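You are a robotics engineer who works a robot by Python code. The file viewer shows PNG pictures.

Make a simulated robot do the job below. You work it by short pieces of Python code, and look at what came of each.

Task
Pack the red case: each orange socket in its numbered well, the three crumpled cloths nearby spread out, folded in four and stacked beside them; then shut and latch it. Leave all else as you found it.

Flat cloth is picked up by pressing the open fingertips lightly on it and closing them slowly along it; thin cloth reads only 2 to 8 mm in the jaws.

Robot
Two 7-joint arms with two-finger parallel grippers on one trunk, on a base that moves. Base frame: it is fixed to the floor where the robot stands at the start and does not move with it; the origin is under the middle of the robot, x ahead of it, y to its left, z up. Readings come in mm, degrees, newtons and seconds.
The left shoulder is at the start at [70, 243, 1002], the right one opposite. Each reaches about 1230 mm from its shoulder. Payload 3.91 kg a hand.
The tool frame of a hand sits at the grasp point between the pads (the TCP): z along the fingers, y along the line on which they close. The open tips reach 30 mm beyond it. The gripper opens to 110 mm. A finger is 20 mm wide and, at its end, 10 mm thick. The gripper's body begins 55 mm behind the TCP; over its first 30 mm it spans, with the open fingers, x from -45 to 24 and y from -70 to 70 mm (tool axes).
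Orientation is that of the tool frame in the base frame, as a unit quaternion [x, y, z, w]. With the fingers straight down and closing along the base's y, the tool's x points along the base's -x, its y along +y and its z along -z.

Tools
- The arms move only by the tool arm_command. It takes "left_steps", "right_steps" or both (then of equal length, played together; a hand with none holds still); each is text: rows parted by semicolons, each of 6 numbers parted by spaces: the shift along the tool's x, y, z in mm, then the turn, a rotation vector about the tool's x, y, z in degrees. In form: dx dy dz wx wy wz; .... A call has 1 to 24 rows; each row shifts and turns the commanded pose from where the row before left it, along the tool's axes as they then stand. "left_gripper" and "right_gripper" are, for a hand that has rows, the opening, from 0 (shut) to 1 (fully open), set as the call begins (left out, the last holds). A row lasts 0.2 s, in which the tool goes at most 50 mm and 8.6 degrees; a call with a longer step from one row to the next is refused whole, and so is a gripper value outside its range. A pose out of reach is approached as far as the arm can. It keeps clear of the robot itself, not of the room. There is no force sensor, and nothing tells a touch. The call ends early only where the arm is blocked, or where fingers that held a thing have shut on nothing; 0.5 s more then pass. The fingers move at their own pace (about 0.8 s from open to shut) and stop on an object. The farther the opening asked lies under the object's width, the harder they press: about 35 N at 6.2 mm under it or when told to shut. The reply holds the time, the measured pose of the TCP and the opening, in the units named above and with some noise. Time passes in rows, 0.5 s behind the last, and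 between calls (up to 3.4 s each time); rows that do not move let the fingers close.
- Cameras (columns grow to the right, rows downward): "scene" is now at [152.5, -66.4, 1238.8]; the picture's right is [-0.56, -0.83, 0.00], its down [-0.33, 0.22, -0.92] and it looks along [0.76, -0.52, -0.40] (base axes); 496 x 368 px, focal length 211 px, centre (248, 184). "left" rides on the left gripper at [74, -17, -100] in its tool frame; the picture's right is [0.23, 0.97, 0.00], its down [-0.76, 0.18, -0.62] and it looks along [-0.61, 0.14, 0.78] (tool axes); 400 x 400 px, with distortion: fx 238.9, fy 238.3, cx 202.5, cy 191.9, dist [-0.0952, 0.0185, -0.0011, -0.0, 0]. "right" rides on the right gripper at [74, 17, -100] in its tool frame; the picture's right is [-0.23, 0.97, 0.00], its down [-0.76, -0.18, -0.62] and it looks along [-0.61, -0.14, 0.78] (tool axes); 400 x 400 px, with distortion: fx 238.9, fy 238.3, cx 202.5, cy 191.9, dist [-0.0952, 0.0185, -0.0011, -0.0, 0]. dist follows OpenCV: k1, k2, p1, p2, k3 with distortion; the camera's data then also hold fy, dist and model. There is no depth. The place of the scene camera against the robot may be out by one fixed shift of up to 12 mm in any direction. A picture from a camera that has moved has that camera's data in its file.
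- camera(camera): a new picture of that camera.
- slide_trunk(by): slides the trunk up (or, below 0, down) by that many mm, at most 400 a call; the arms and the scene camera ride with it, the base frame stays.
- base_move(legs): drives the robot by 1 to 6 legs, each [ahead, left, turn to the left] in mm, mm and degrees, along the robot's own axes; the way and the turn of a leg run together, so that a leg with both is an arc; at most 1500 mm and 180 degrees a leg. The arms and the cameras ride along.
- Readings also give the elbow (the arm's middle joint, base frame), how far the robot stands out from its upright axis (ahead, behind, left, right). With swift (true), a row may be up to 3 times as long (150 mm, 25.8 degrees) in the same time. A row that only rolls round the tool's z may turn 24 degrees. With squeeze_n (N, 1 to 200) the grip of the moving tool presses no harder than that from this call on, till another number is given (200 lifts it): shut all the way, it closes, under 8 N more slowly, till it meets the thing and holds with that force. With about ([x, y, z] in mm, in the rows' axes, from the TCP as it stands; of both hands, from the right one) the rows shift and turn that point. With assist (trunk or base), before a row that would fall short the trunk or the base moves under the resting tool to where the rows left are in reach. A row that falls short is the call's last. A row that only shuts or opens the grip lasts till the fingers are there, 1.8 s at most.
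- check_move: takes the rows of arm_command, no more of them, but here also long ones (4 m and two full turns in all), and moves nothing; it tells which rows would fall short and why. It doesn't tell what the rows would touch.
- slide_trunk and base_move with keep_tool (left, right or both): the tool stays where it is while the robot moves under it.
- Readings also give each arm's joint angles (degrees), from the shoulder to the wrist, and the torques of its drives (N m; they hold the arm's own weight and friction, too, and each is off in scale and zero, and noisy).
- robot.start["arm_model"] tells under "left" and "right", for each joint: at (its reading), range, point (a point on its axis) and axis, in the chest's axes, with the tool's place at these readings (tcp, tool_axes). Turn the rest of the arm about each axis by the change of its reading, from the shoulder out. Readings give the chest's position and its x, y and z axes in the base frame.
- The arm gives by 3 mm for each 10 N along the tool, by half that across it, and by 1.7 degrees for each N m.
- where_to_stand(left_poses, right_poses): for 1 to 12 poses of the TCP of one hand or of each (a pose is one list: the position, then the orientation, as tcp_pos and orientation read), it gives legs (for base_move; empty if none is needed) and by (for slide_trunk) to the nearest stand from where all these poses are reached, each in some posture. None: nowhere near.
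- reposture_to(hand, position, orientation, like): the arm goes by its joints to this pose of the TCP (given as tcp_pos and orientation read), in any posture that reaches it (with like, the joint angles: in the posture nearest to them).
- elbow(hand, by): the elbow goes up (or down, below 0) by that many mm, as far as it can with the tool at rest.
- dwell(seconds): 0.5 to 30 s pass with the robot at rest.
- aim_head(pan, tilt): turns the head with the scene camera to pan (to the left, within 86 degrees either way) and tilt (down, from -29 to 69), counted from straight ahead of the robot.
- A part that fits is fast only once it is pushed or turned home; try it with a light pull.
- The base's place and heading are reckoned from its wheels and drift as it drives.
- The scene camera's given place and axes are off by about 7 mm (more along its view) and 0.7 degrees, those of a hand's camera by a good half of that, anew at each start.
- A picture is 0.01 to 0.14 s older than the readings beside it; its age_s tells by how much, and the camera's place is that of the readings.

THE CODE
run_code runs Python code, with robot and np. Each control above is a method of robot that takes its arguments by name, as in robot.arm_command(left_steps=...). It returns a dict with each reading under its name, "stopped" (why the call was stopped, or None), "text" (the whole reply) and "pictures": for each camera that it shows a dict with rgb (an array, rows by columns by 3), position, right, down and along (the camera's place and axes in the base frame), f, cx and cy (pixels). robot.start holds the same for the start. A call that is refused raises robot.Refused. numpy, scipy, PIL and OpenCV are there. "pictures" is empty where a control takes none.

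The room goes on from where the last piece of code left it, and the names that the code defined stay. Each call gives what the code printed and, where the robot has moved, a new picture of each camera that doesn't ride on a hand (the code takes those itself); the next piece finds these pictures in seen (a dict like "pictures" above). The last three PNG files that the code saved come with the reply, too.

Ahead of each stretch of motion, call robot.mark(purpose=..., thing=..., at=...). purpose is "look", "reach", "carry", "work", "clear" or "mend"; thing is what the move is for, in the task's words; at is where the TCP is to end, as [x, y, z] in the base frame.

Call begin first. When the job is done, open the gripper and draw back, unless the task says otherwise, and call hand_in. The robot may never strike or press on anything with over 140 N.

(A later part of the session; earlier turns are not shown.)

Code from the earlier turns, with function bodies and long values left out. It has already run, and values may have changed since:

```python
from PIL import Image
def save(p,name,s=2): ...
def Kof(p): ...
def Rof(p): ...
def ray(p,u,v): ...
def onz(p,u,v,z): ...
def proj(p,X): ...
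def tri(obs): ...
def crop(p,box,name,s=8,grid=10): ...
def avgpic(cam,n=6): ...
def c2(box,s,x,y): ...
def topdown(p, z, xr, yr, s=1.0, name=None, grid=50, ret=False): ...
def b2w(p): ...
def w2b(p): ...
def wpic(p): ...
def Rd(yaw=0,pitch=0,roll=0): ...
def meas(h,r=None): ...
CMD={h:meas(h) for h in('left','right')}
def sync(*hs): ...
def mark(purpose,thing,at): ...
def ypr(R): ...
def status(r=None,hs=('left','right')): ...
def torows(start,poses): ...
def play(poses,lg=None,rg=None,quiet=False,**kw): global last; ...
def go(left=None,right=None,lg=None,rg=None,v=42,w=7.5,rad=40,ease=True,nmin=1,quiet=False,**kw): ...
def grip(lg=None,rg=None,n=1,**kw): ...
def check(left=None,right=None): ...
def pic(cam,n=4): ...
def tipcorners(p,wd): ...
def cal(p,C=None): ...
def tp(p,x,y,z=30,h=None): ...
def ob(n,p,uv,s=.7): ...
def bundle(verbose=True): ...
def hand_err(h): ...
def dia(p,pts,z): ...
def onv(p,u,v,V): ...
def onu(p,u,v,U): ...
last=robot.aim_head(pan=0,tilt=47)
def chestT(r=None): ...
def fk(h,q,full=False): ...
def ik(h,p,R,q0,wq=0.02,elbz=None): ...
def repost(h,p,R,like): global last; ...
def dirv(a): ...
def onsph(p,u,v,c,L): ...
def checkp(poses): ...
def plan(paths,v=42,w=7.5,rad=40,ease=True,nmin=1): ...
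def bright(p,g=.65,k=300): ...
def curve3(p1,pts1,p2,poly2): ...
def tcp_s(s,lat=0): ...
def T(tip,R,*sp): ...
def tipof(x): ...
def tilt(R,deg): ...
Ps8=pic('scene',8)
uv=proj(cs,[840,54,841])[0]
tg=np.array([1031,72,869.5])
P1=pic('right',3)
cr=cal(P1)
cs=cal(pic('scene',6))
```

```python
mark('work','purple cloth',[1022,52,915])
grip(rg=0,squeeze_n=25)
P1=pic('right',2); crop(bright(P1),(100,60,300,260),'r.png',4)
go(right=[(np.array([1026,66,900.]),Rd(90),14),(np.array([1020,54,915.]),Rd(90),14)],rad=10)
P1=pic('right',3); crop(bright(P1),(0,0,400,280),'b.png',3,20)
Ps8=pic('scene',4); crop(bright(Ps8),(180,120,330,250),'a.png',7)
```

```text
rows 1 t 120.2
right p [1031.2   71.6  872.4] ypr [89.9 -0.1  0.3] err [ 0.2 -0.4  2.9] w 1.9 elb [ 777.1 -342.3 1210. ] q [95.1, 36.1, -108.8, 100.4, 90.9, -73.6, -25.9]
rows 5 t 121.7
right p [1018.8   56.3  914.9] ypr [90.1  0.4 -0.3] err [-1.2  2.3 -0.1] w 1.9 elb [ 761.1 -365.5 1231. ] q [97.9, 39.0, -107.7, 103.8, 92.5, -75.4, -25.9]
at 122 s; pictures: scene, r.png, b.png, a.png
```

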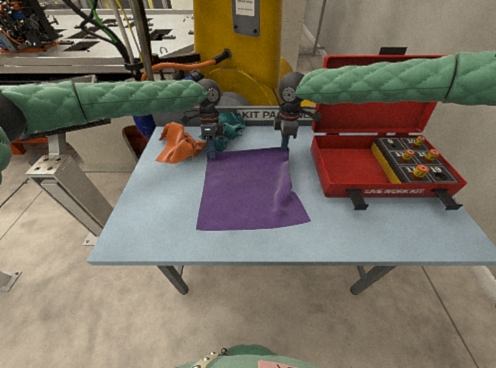

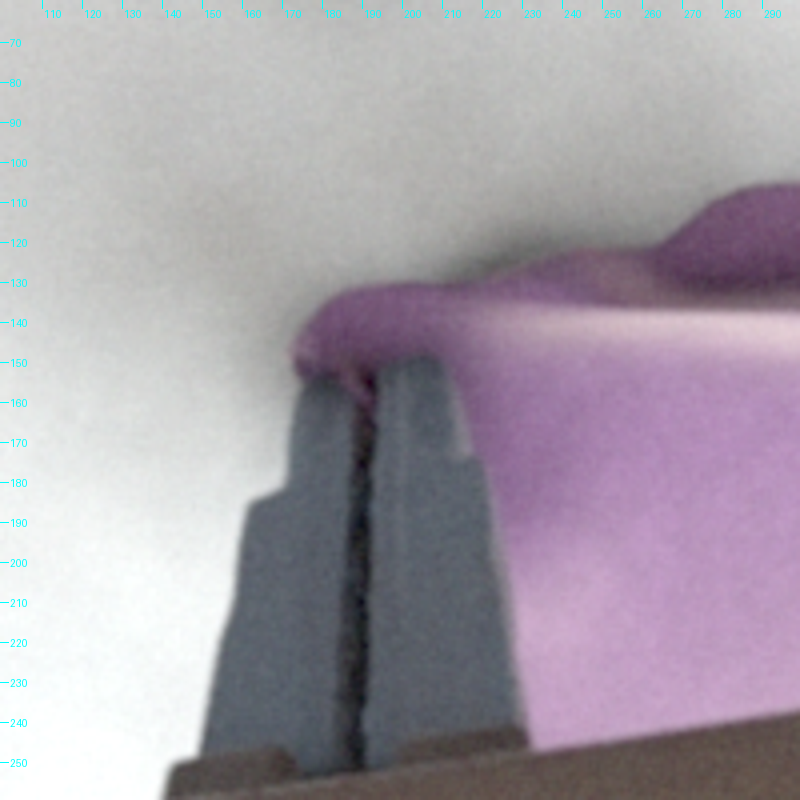

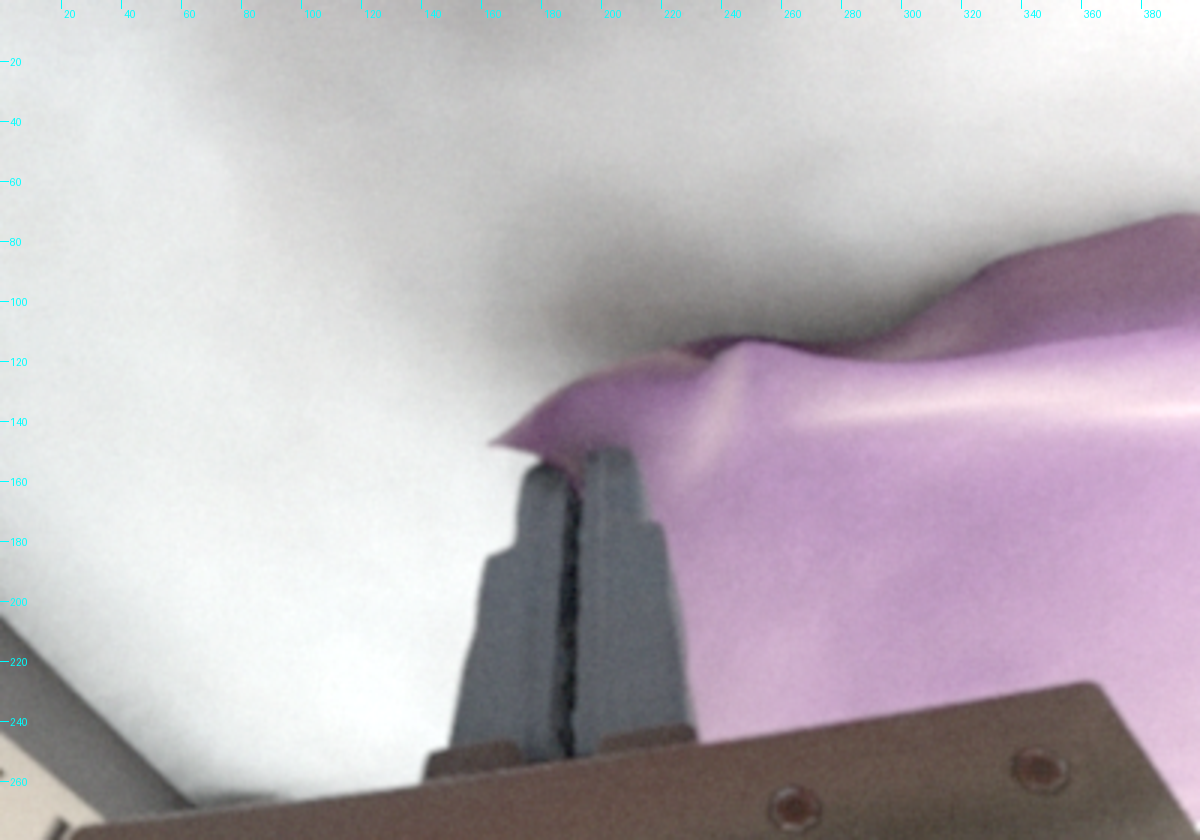

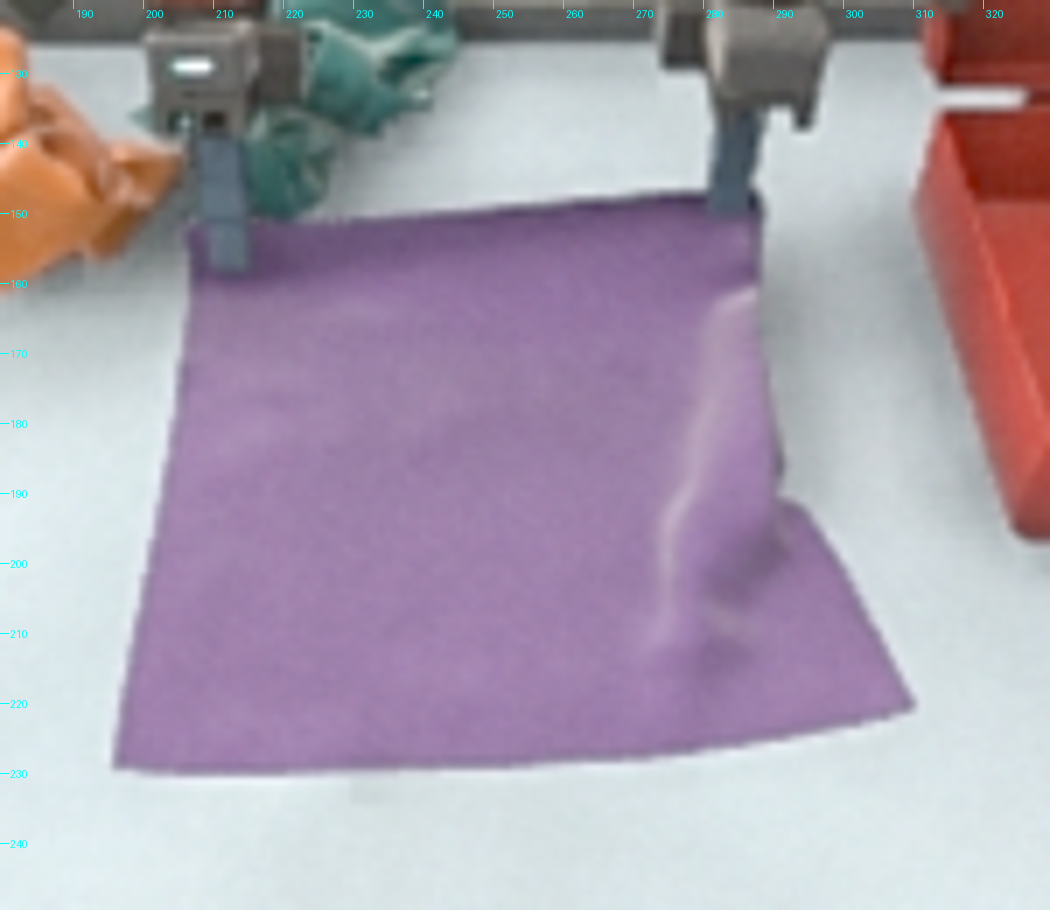

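```python
last=robot.dwell(seconds=0.5) if False else last
P1=pic('right',10); crop(bright(P1),(150,90,290,200),'b.png',8)
cs=cal(pic('scene',10)); 
print([onz(cs,*uv,841) for uv in [(195.5,229.3),(310.3,220.7),(294,192)]])
def enh(p,box,name,s=8):
    q=dict(p); x0,y0,x1,y1=box; g=p['rgb'].astype(float); sub=g[y0:y1,x0:x1].reshape(-1,3); lum=sub.mean(1); sat=sub.max(1)-sub.min(1); m=sat>18
    lo,hi=np.percentile(lum[m],[1,99.5]); q['rgb']=np.clip((g-lo*.8)/(hi*1.1-lo*.8)*255,0,255).astype(np.uint8); crop(q,box,name,s)
enh(cs,(255,135,320,235),'a.png',10)
```

```text
[array([710.4, 333.7, 841. ]), array([738.6,   2.3, 841. ]), array([847.9,  34.1, 841. ])]
at 122 s; pictures: b.png, a.png
```

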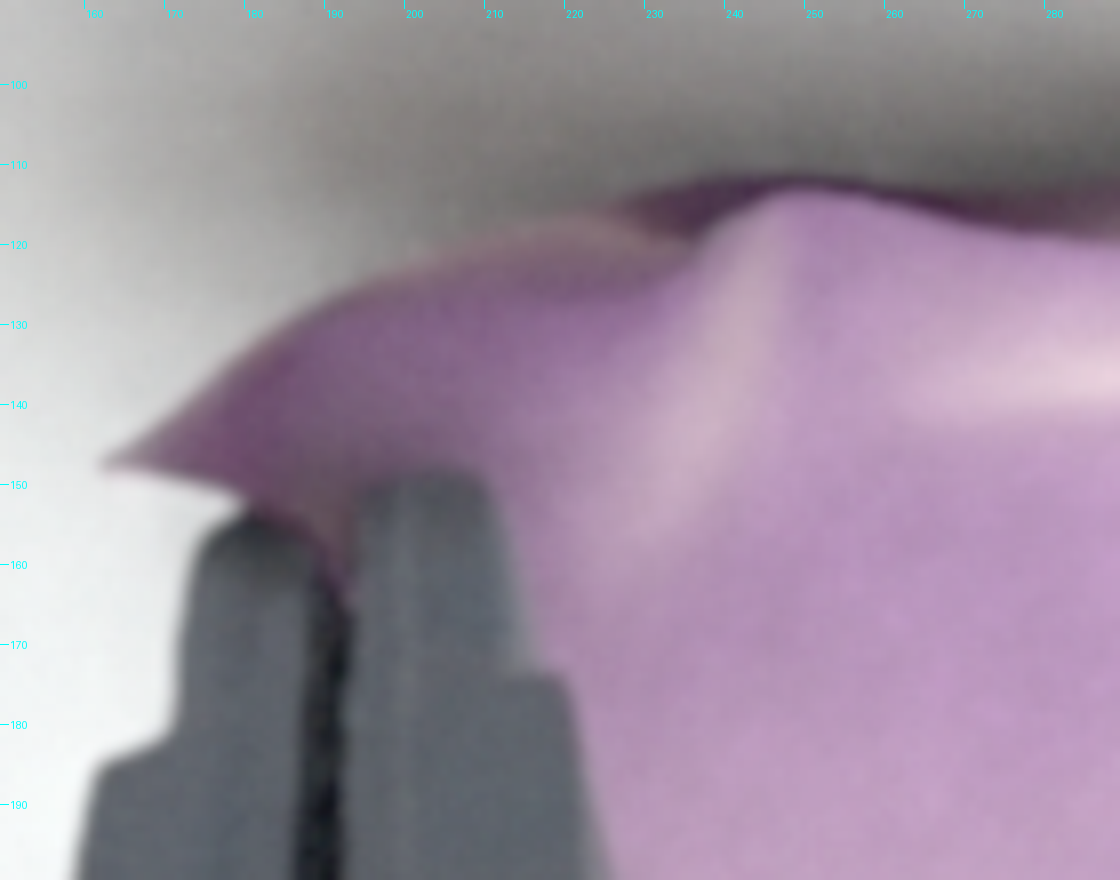

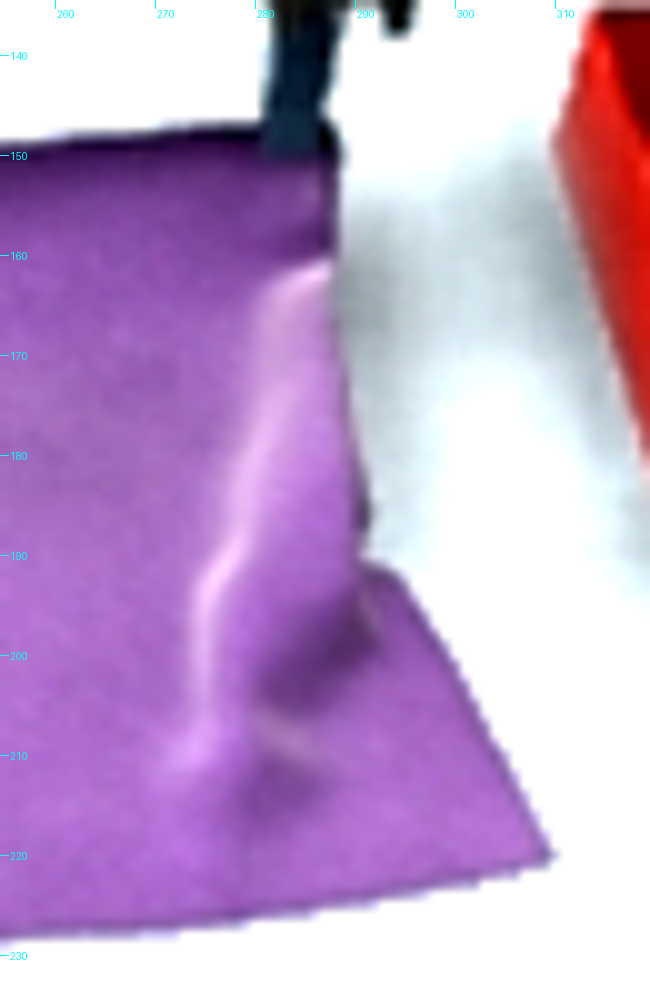

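```python
mark('mend','purple cloth',[1022,62,878])
go(right=[(np.array([1022,62,878.]),Rd(90),20)],quiet=True)
grip(rg=30,quiet=True)
tg=np.array([985,40,935.])
mark('mend','purple cloth',tg)
go(right=[(np.array([1020,58,920.]),Rd(90,5),25),(tg,Rd(90,20),30)],rad=20)
P1=pic('right',8); crop(bright(P1),(60,0,400,240),'b.png',4,20)
Ps8=pic('scene',6); enh(Ps8,(255,135,320,235),'a.png',10)
```

```text
rows 5 t 125.5
right p [984.9  40.3 934.8] ypr [89.9 20.   0. ] err [-0.1  0.3 -0.2] w 29.8 elb [ 702.9 -437.9 1199. ] q [93.2, 49.1, -101.0, 109.9, 99.0, -63.6, -31.9]
at 125 s; pictures: scene, b.png, a.png
```

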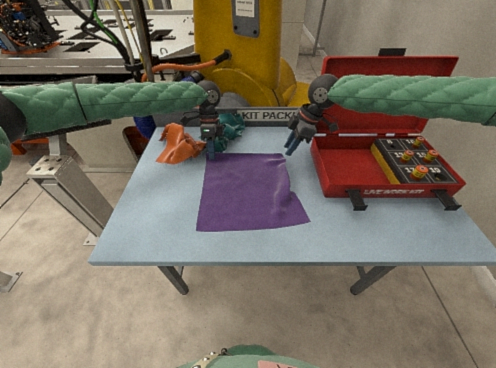

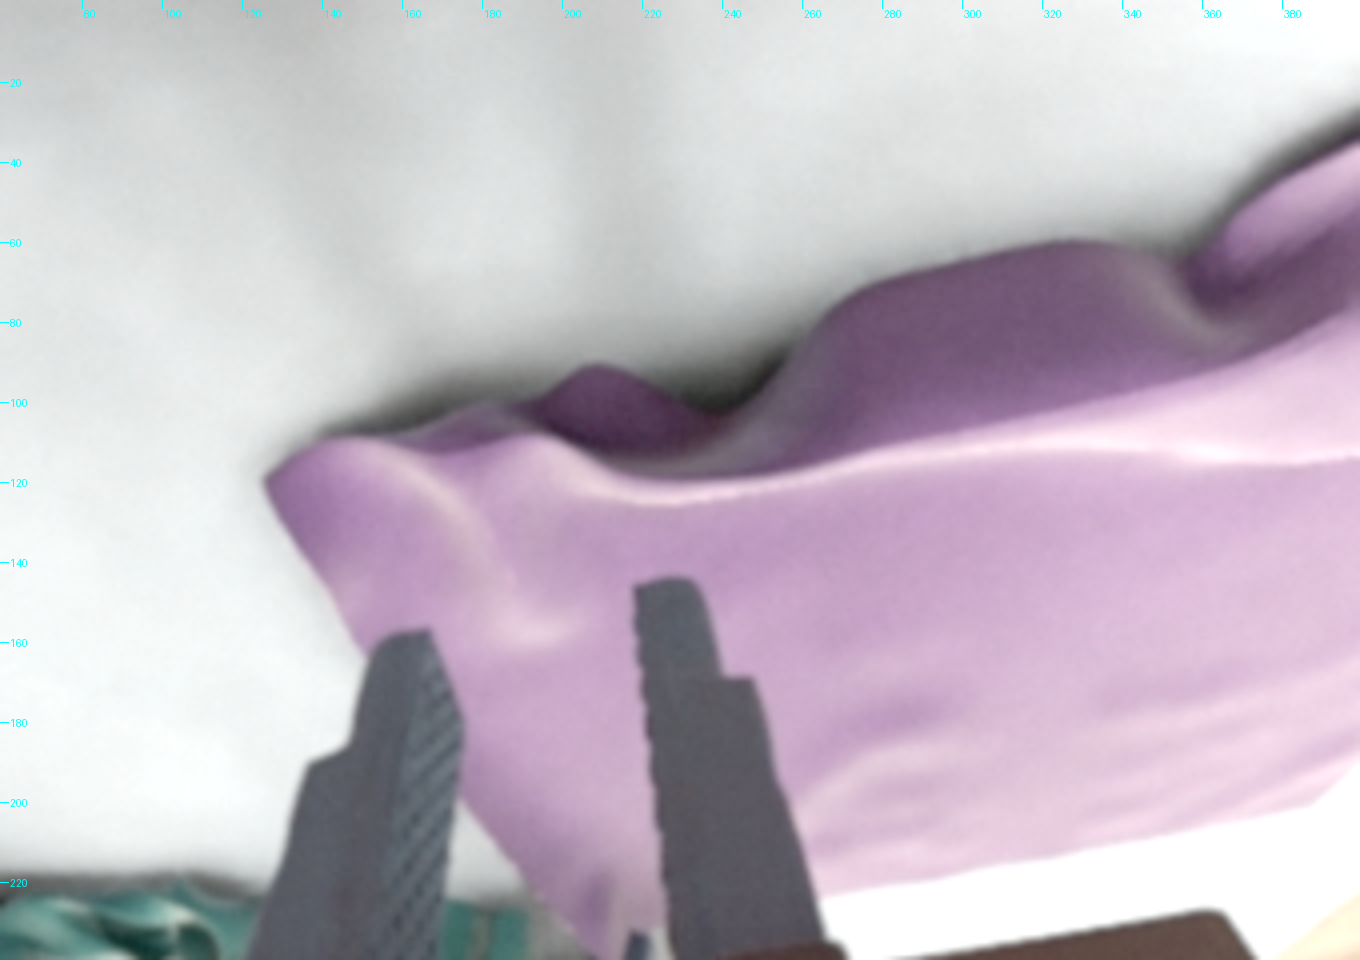

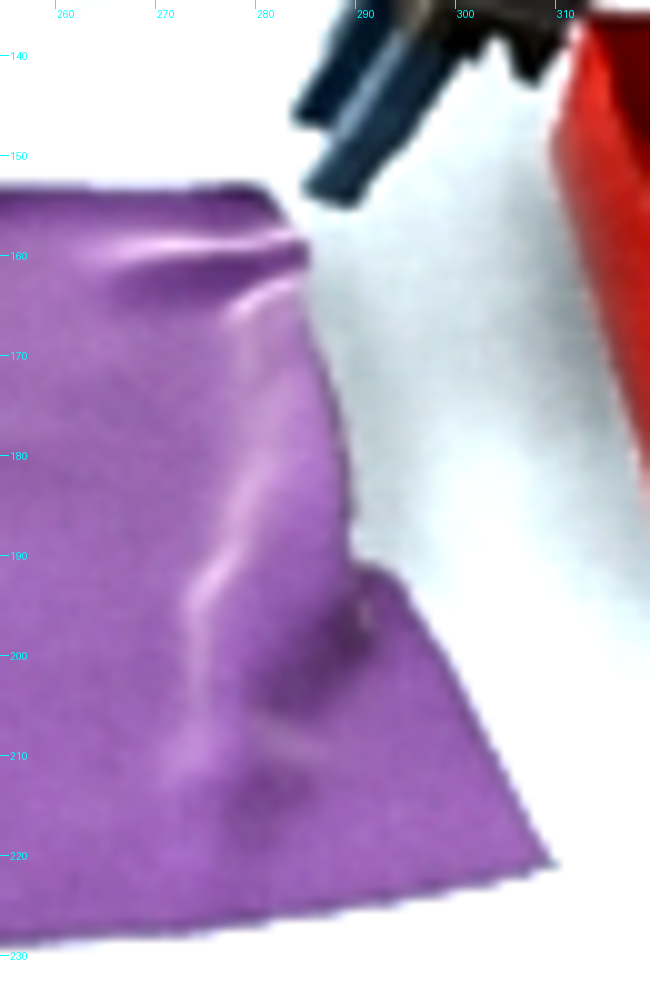

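```python
cr=cal(P1); cs=cal(Ps8); Pside=cr
for uv in [(125,120),(145,108),(180,100),(207,90),(238,103),(255,90),(275,70),(330,59),(355,63),(372,42),(399,27)]: print(uv,onz(cr,*uv,842))
print('tip',tri([(cr,125,120),(cs,280.5,153)]))
print('bump1',tri([(cr,148,108.5),(cs,285,158.5)]))
print('bump2',tri([(cr,193,108.5),(cs,284,162.5)]))
ridge=[(284,162.5),(279.5,166),(279.5,175),(279.5,183),(277.5,190),(274,195),(274,207)]
for X,e in curve3(cr,[(225,123),(270,114),(320,110),(360,113),(395,115)],cs,ridge): print('ridge',X,e)
topdown(bright(cr),842,(820,1080),(0,200),4,'b.png',grid=20)
topdown(bright(cs),841,(640,1100),(-80,420),2,'a.png',grid=20)
```

```text
(125, 120) [1041.7   56.2  842. ]
(145, 108) [1021.1   49.6  842. ]
(180, 100) [992.4  50.2 842. ]
(207, 90) [970.4  47.1 842. ]
(238, 103) [948.5  65.6 842. ]
(255, 90) [934.4  56.6 842. ]
(275, 70) [919.4  43.1 842. ]
(330, 59) [879.8  43.3 842. ]
(355, 63) [859.6  50.6 842. ]
(372, 42) [851.9  36.4 842. ]
(399, 27) [836.2  29.3 842. ]
tip (array([1042.8,   56.8,  843.8]), [2.1, 2.1])
bump1 (array([1015.1,   45.2,  845.7]), [3.0, 3.0])
bump2 (array([982.8,  52.3, 851.9]), [0.7, 0.7])
ridge [961.8  56.7 870.3] [0.2, 0.2]
ridge [925.   74.3 852.4] [0.2, 0.2]
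ridge [885.1  78.5 854.8] [0.0, 0.0]
ridge [851.3  87.1 858.1] [0.0, 0.0]
ridge [812.4 102.8 853.5] [0.1, 0.1]
at 125 s; pictures: b.png, a.png
```

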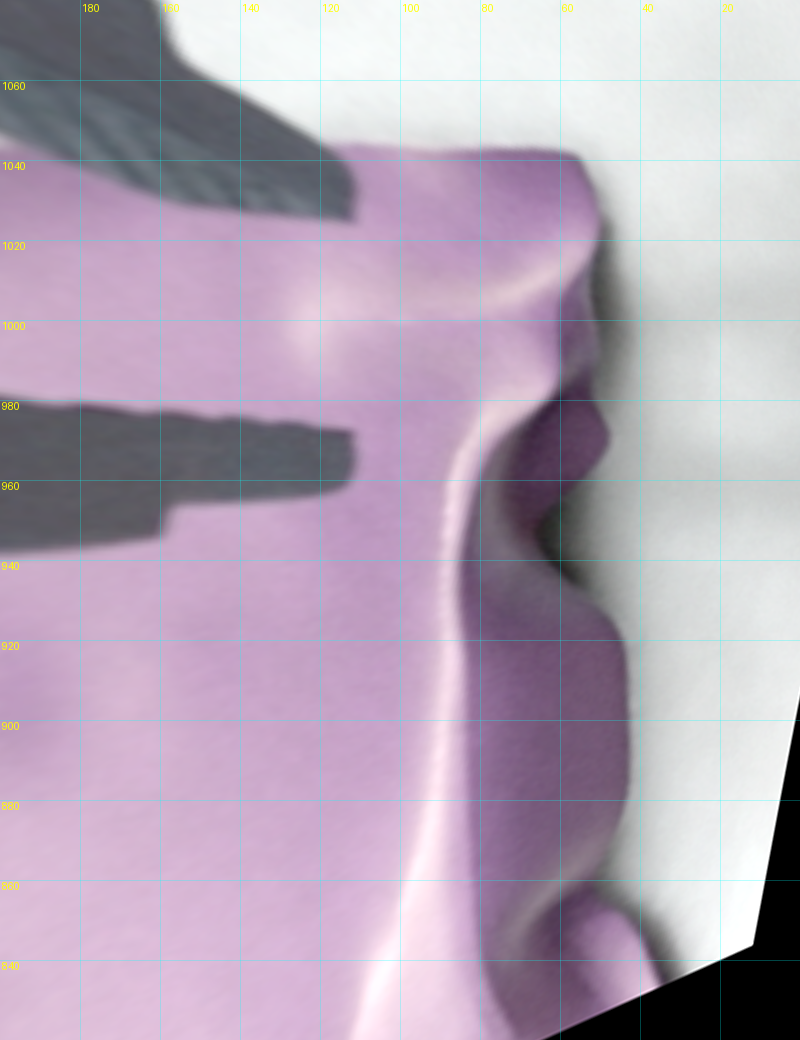

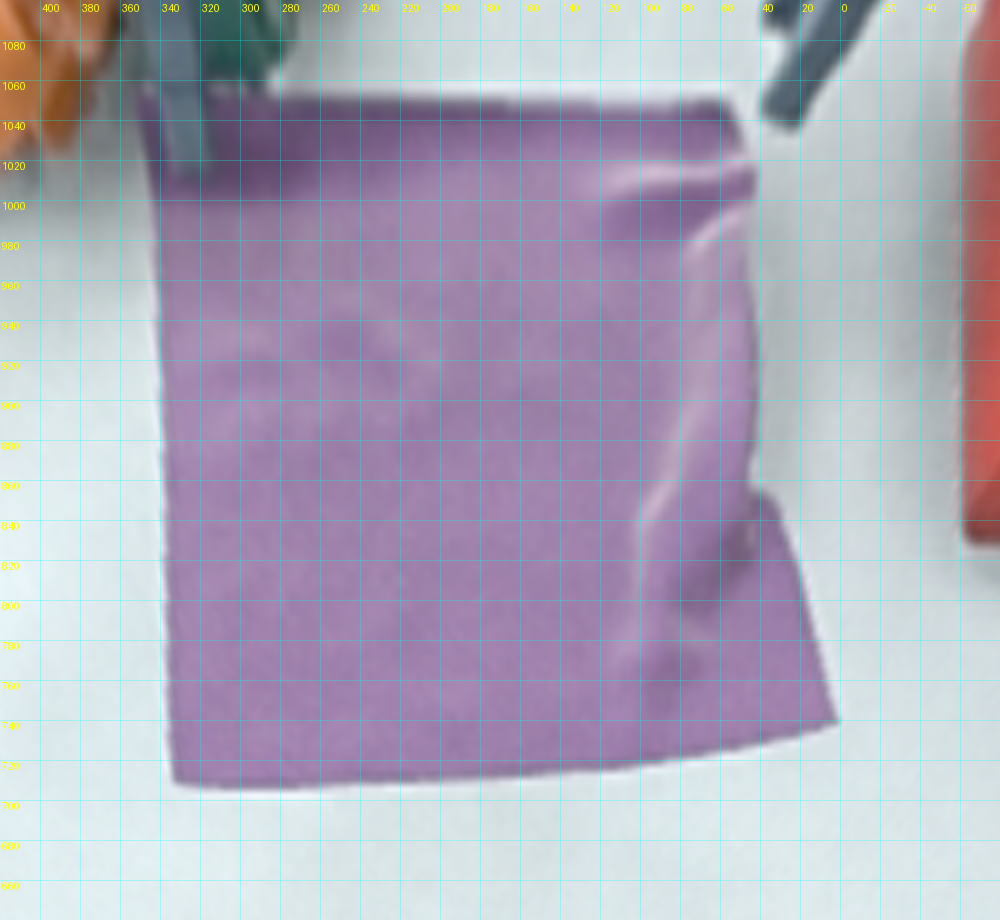

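```python
mark('mend','purple cloth',[972,22,869.5])
go(right=[(np.array([970,54,893.]),Rd(90),25),(np.array([970,54,869.5]),Rd(90),10)],rg=0,rad=4)
P1=pic('right',2); crop(bright(P1),(60,40,400,240),'r.png',3,20)
go(right=[(np.array([971,22,869.5]),Rd(90),8)])
P1=pic('right',4); crop(bright(P1),(60,40,400,240),'b.png',4,20)
Ps8=pic('scene',6); topdown(bright(cal(Ps8)),841,(640,1100),(-80,420),2,'a.png',grid=20)
```

```text
rows 7 t 127.2
right p [970.6  54.7 873. ] ypr [89.9  0.2 -0.1] err [0.6 0.7 3.5] w 0.0 elb [ 752.4 -379.5 1210. ] q [95.3, 40.8, -109.1, 109.7, 87.9, -73.5, -20.9]
rows 6 t 128.7
right p [971.4  23.7 872.9] ypr [90.   0.6 -0.1] err [0.4 1.7 3.4] w 0.0 elb [ 734.5 -401.5 1212. ] q [95.8, 43.8, -109.9, 110.2, 88.1, -72.9, -23.4]
at 129 s; pictures: scene, r.png, b.png, a.png
```

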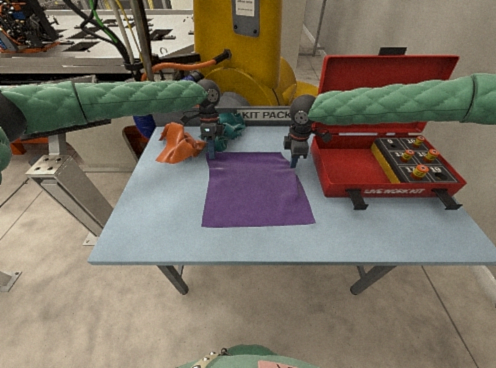

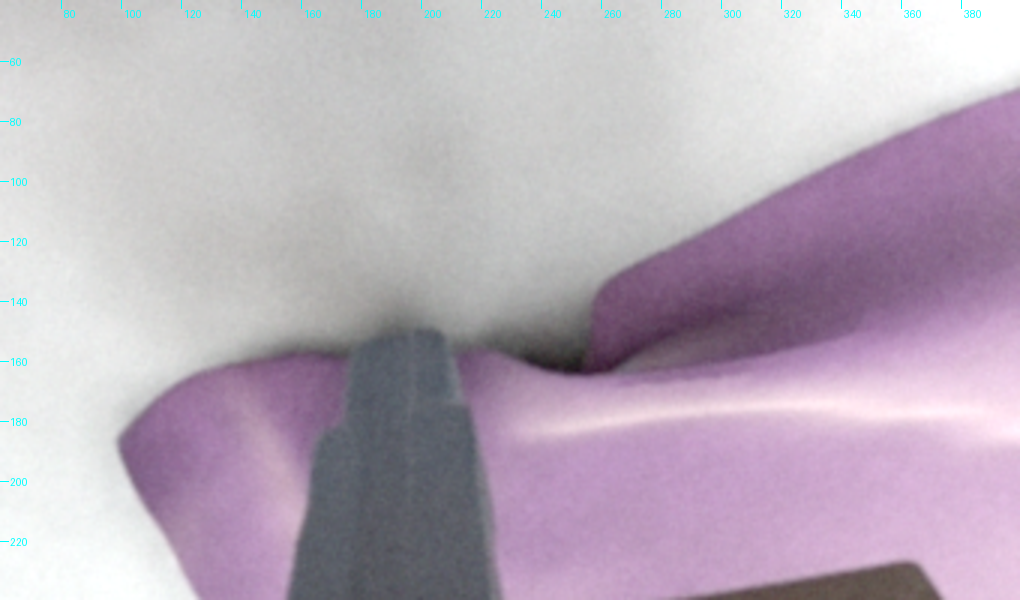

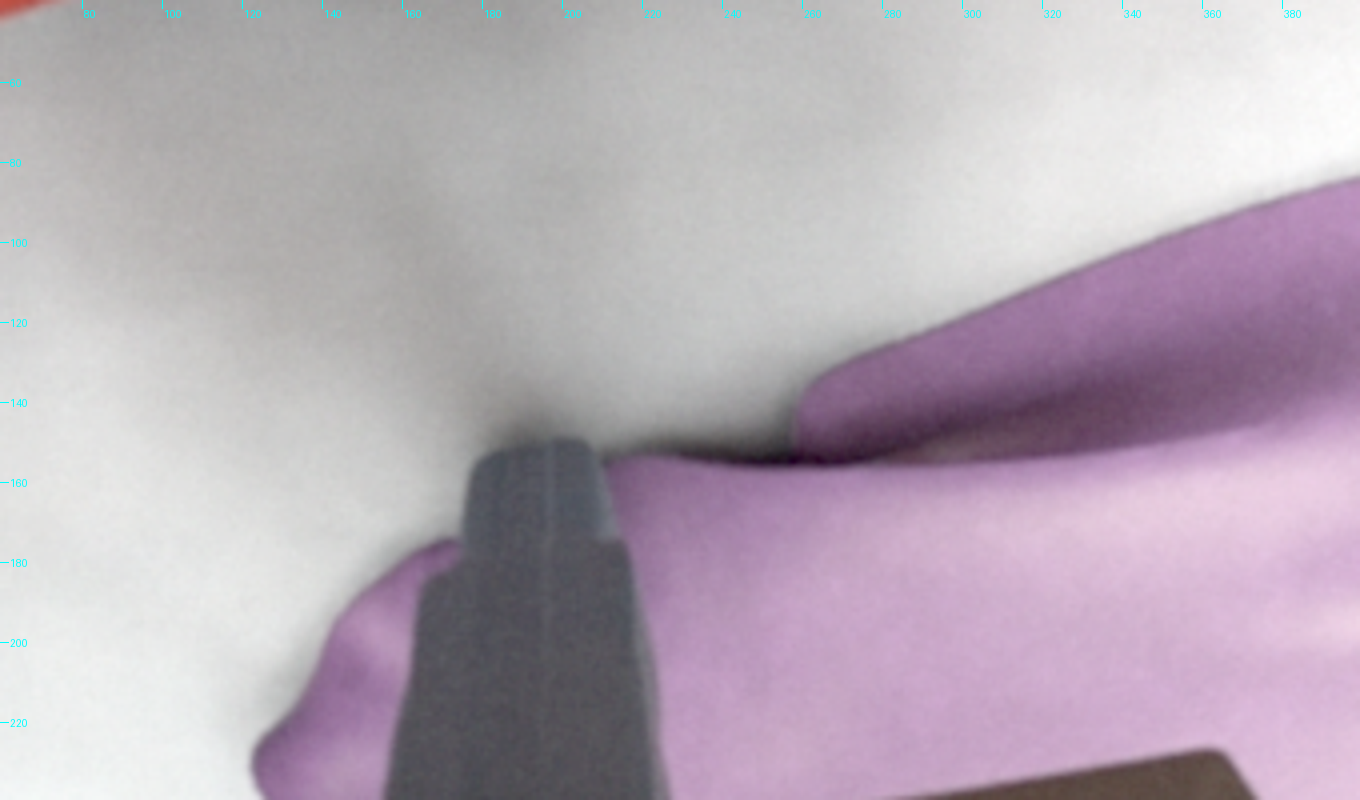

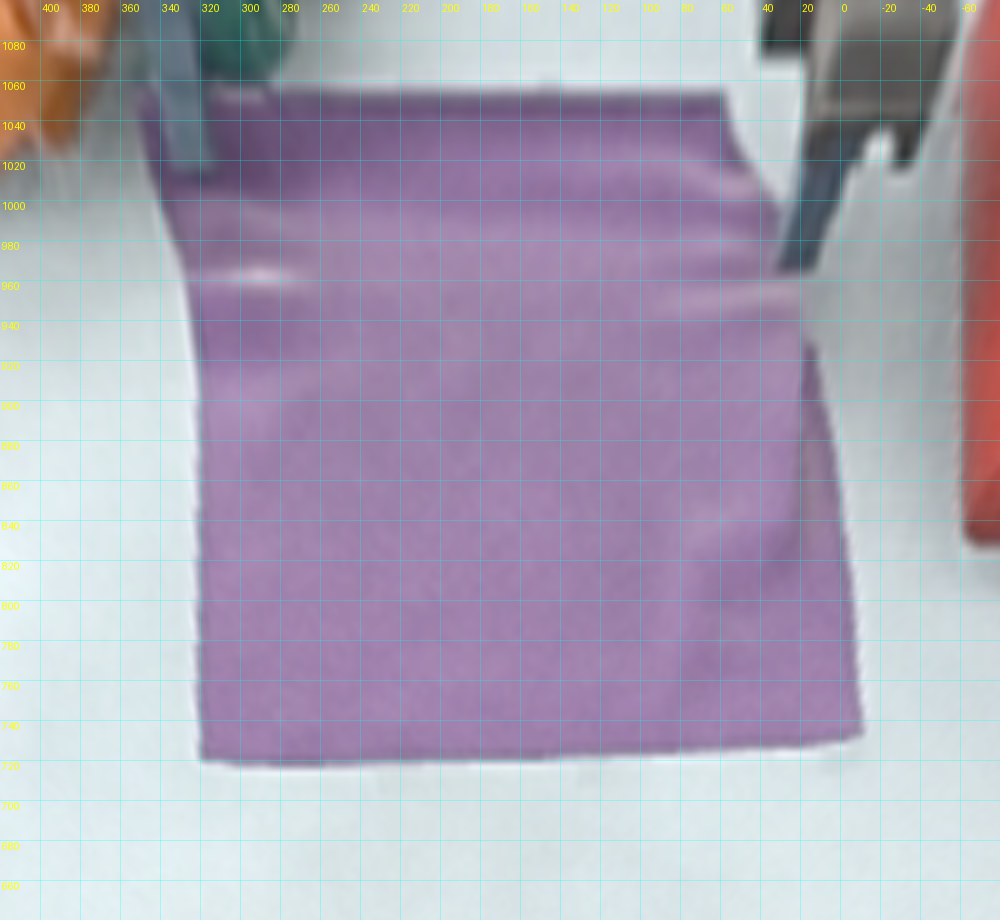

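```python
tg=np.array([1024,135,869.5])
mark('mend','purple cloth',tg)
go(right=[(np.array([975,30,905.]),Rd(90),22),(tg+[0,-4,36],Rd(90),35),(tg,Rd(90),12)],rg=32,rad=15)
P1=pic('right',3); crop(bright(P1),(60,0,400,240),'r.png',3,20)
topdown(bright(cal(P1)),842,(920,1080),(40,220),4,'b.png',grid=20)
```

```text
rows 9 t 130.8
right p [1024.6  135.5  871.5] ypr [89.9  0.1 -0.1] err [0.6 0.5 2. ] w 32.2 elb [ 802.7 -298.  1209. ] q [94.9, 30.7, -108.2, 99.6, 90.9, -73.5, -21.2]
at 131 s; pictures: scene, r.png, b.png
```

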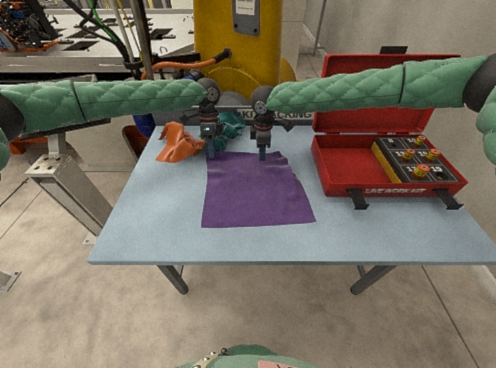

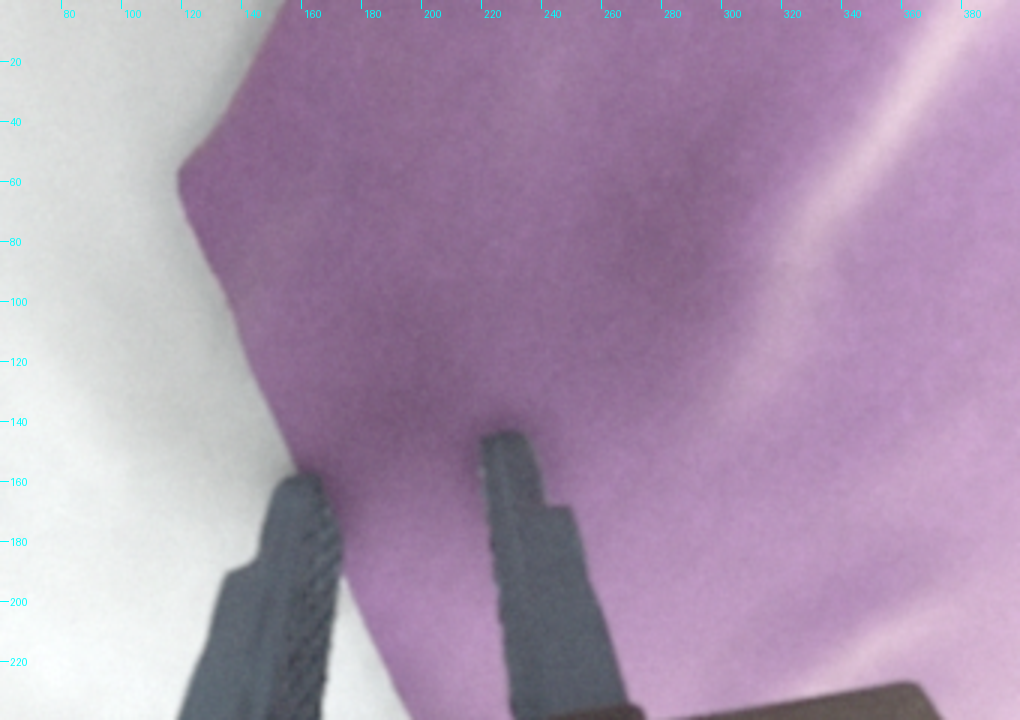

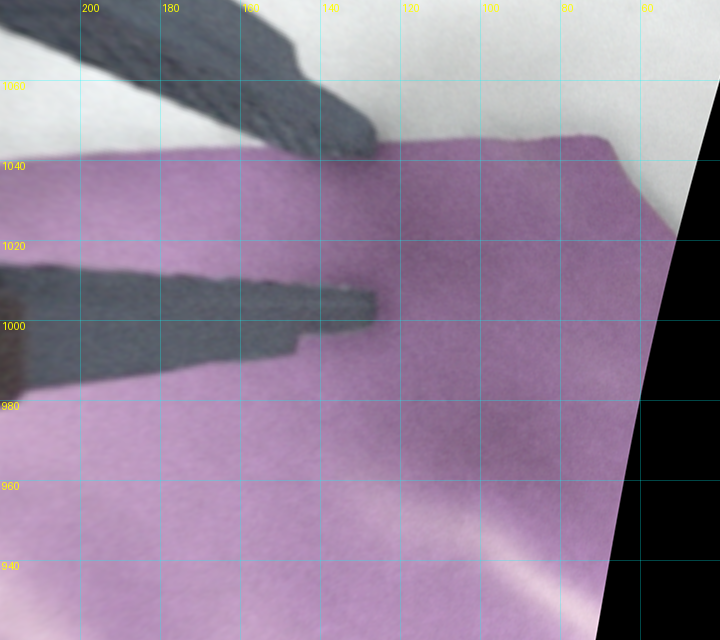

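```python
grip(rg=0,squeeze_n=20)
Rl=CMD['left'][1]
mark('mend','purple cloth',[965,85,1015])
go(left=[T([990,305,900],Rl,22),T([955,268,985],Rl,25)],right=[T([1000,122,895],Rd(90),22),T([955,86,985],Rd(90),25)],rad=30)
P1=pic('right',2); crop(bright(P1),(0,0,400,240),'r.png',3,20)
Ps8=pic('scene',2); crop(bright(Ps8),(180,90,340,250),'a.png',6)
```

```text
rows 1 t 132.6
right p [1024.4  136.4  871.6] ypr [89.8 -0.1 -0.1] err [0.4 1.4 2.1] w 2.2 elb [ 802.8 -297.  1208. ] q [94.8, 30.6, -108.1, 99.5, 90.8, -73.7, -21.1]
rows 9 t 135.0
left p [ 966.3  267.6 1013.4] ypr [-90.1   0.  -20. ] err [ 1.1 -0.4  0.2] w 1.9 elb [ 777.9  706.5 1222. ] q [95.2, 34.2, -94.9, 100.5, 111.5, -95.4, -24.2]
right p [ 955.9   86.  1014.7] ypr [89.8 -0.2  0. ] err [ 0.9  0.  -0.3] w 2.2 elb [ 749.5 -370.1 1280. ] q [104.0, 39.7, -103.7, 112.3, 97.6, -81.6, -18.5]
at 135 s; pictures: scene, r.png, a.png
```

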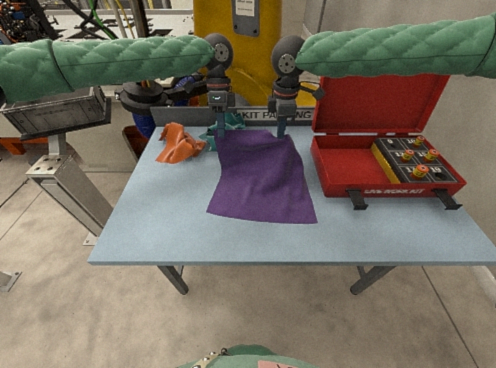

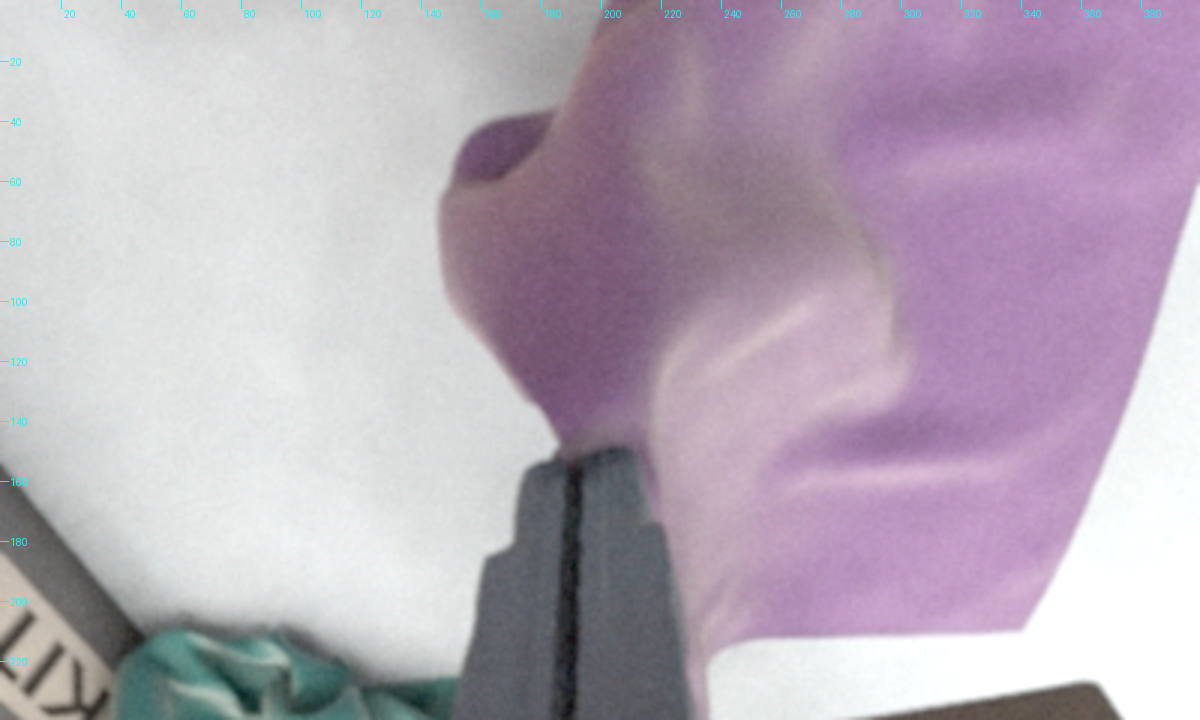

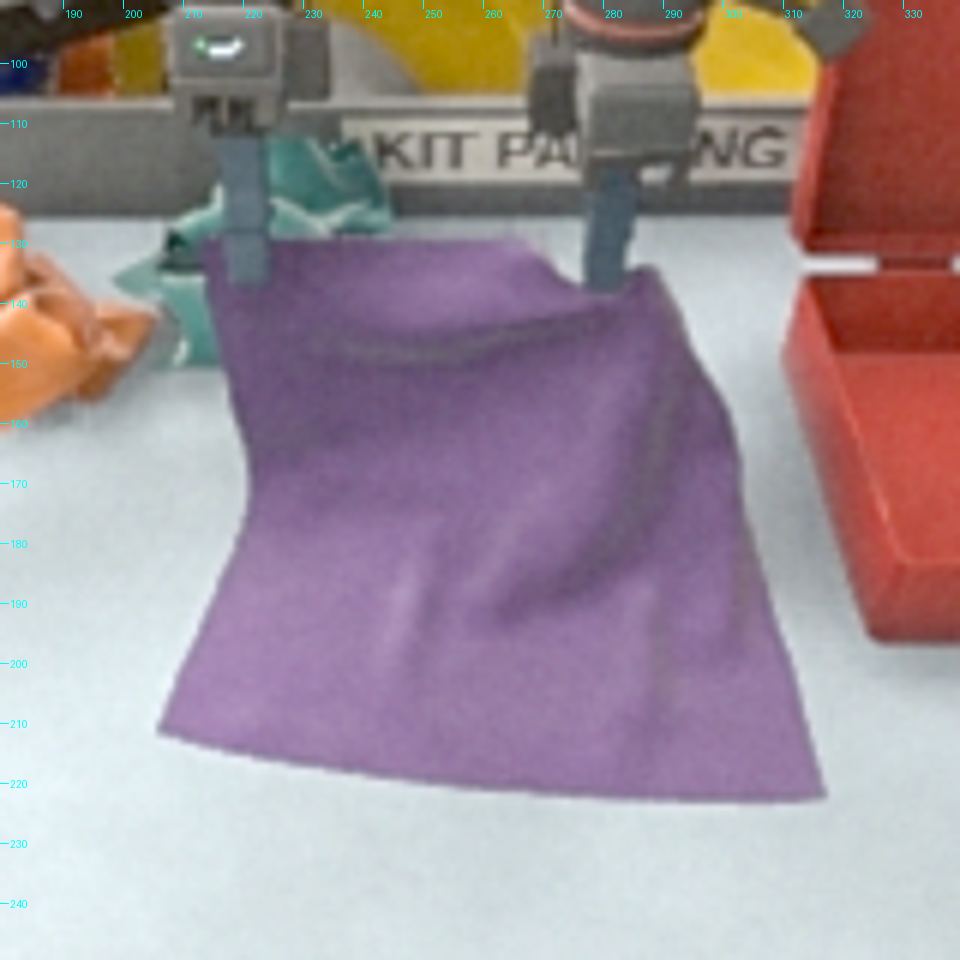

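```python
mark('mend','purple cloth',[1005,122,878])
go(left=[T([975,280,920],Rl,25),T([1008,305,853],Rl,20)],right=[T([972,98,920],Rd(90),25),T([1003,123,848],Rd(90),20)],rad=30,quiet=True)
grip(lg=36,rg=36,quiet=True)
cs=cal(pic('scene',4)); topdown(bright(cs),841,(640,1100),(-80,420),2,'a.png',grid=20)
```

```text
at 138 s; pictures: scene, a.png
```

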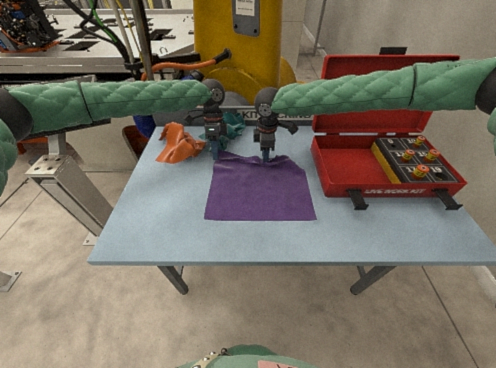

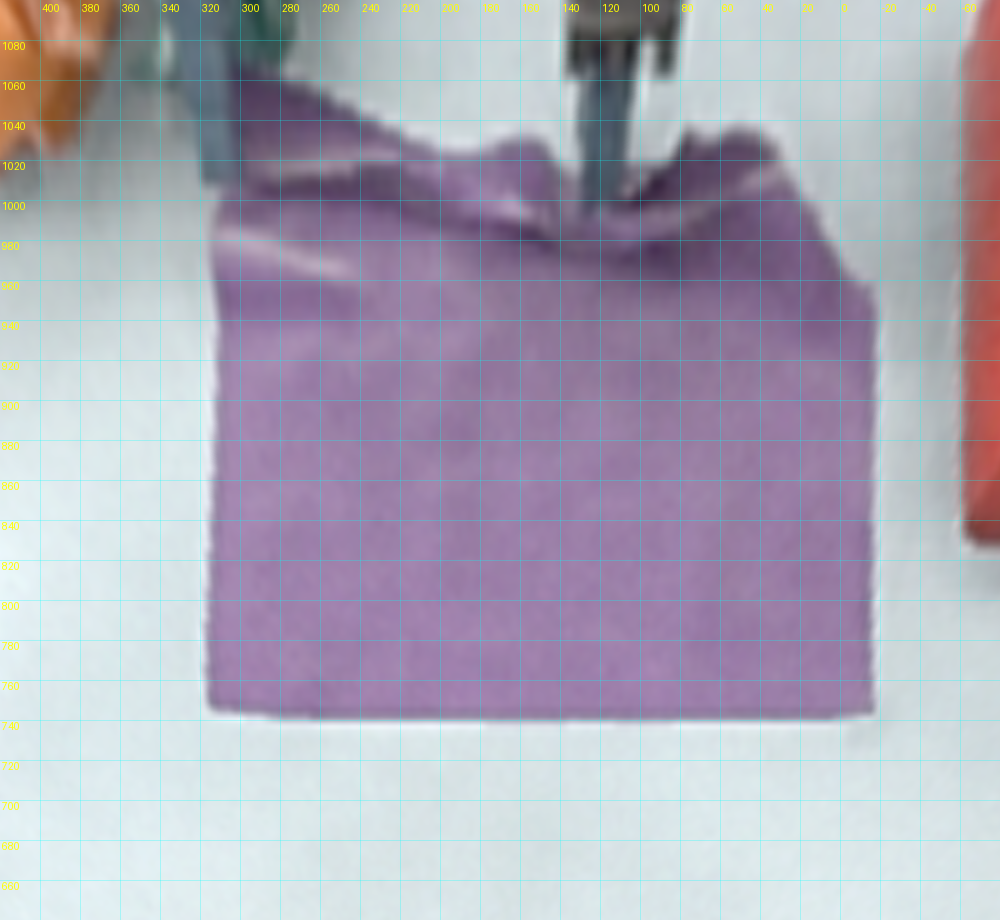

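```python
pl0_,Rl=CMD['left']; pr0_=CMD['right'][0]
tl=np.array([764,303,900.]); tr=np.array([762,-3,900.])
mark('reach','purple cloth',tl)
go(left=[(pl0_-Rl.apply([0,0,60]),Rl,28),(tl+[40,0,50],Rd(-90)),(tl,Rd(-90),30)],right=[(pr0_+[0,0,60],Rd(90),28),(tr+[40,10,50],Rd(90)),(tr,Rd(90),30)],rad=30)
PL=pic('left',3); PR=pic('right',3)
def corner_view(P,c,name,z=841.5,half=70,s=4): topdown(bright(cal(P)),z,(c[0]-half,c[0]+half),(c[1]-half,c[1]+half),s,name,grid=10); return np.array(Image.open(name))
def both_views(PL,cl,PR,cr,name='a.png',**k):
    Image.fromarray(np.hstack([corner_view(PL,cl,'t.png',**k),corner_view(PR,cr,'t.png',**k)])).save(name)
both_views(PL,(760,300),PR,(760,0))
cs=cal(pic('scene',4)); topdown(bright(cs),841,(640,1100),(-80,420),2,'b.png',grid=20)
```

```text
rows 11 t 141.7
left p [764.3 302.6 900.2] ypr [-90.  -0.   0.] err [ 0.3 -0.4  0.2] w 36.0 elb [ 713.2  795.  1180. ] q [90.7, 45.8, -103.0, 135.1, 81.0, -80.9, -0.5]
right p [762.1  -2.4 900.2] ypr [89.8 -0.2  0. ] err [0.1 0.6 0.2] w 36.3 elb [ 657.8 -476.7 1221. ] q [98.9, 55.0, -112.5, 137.6, 81.5, -76.0, -6.6]
at 142 s; pictures: scene, t.png, a.png, b.png
```

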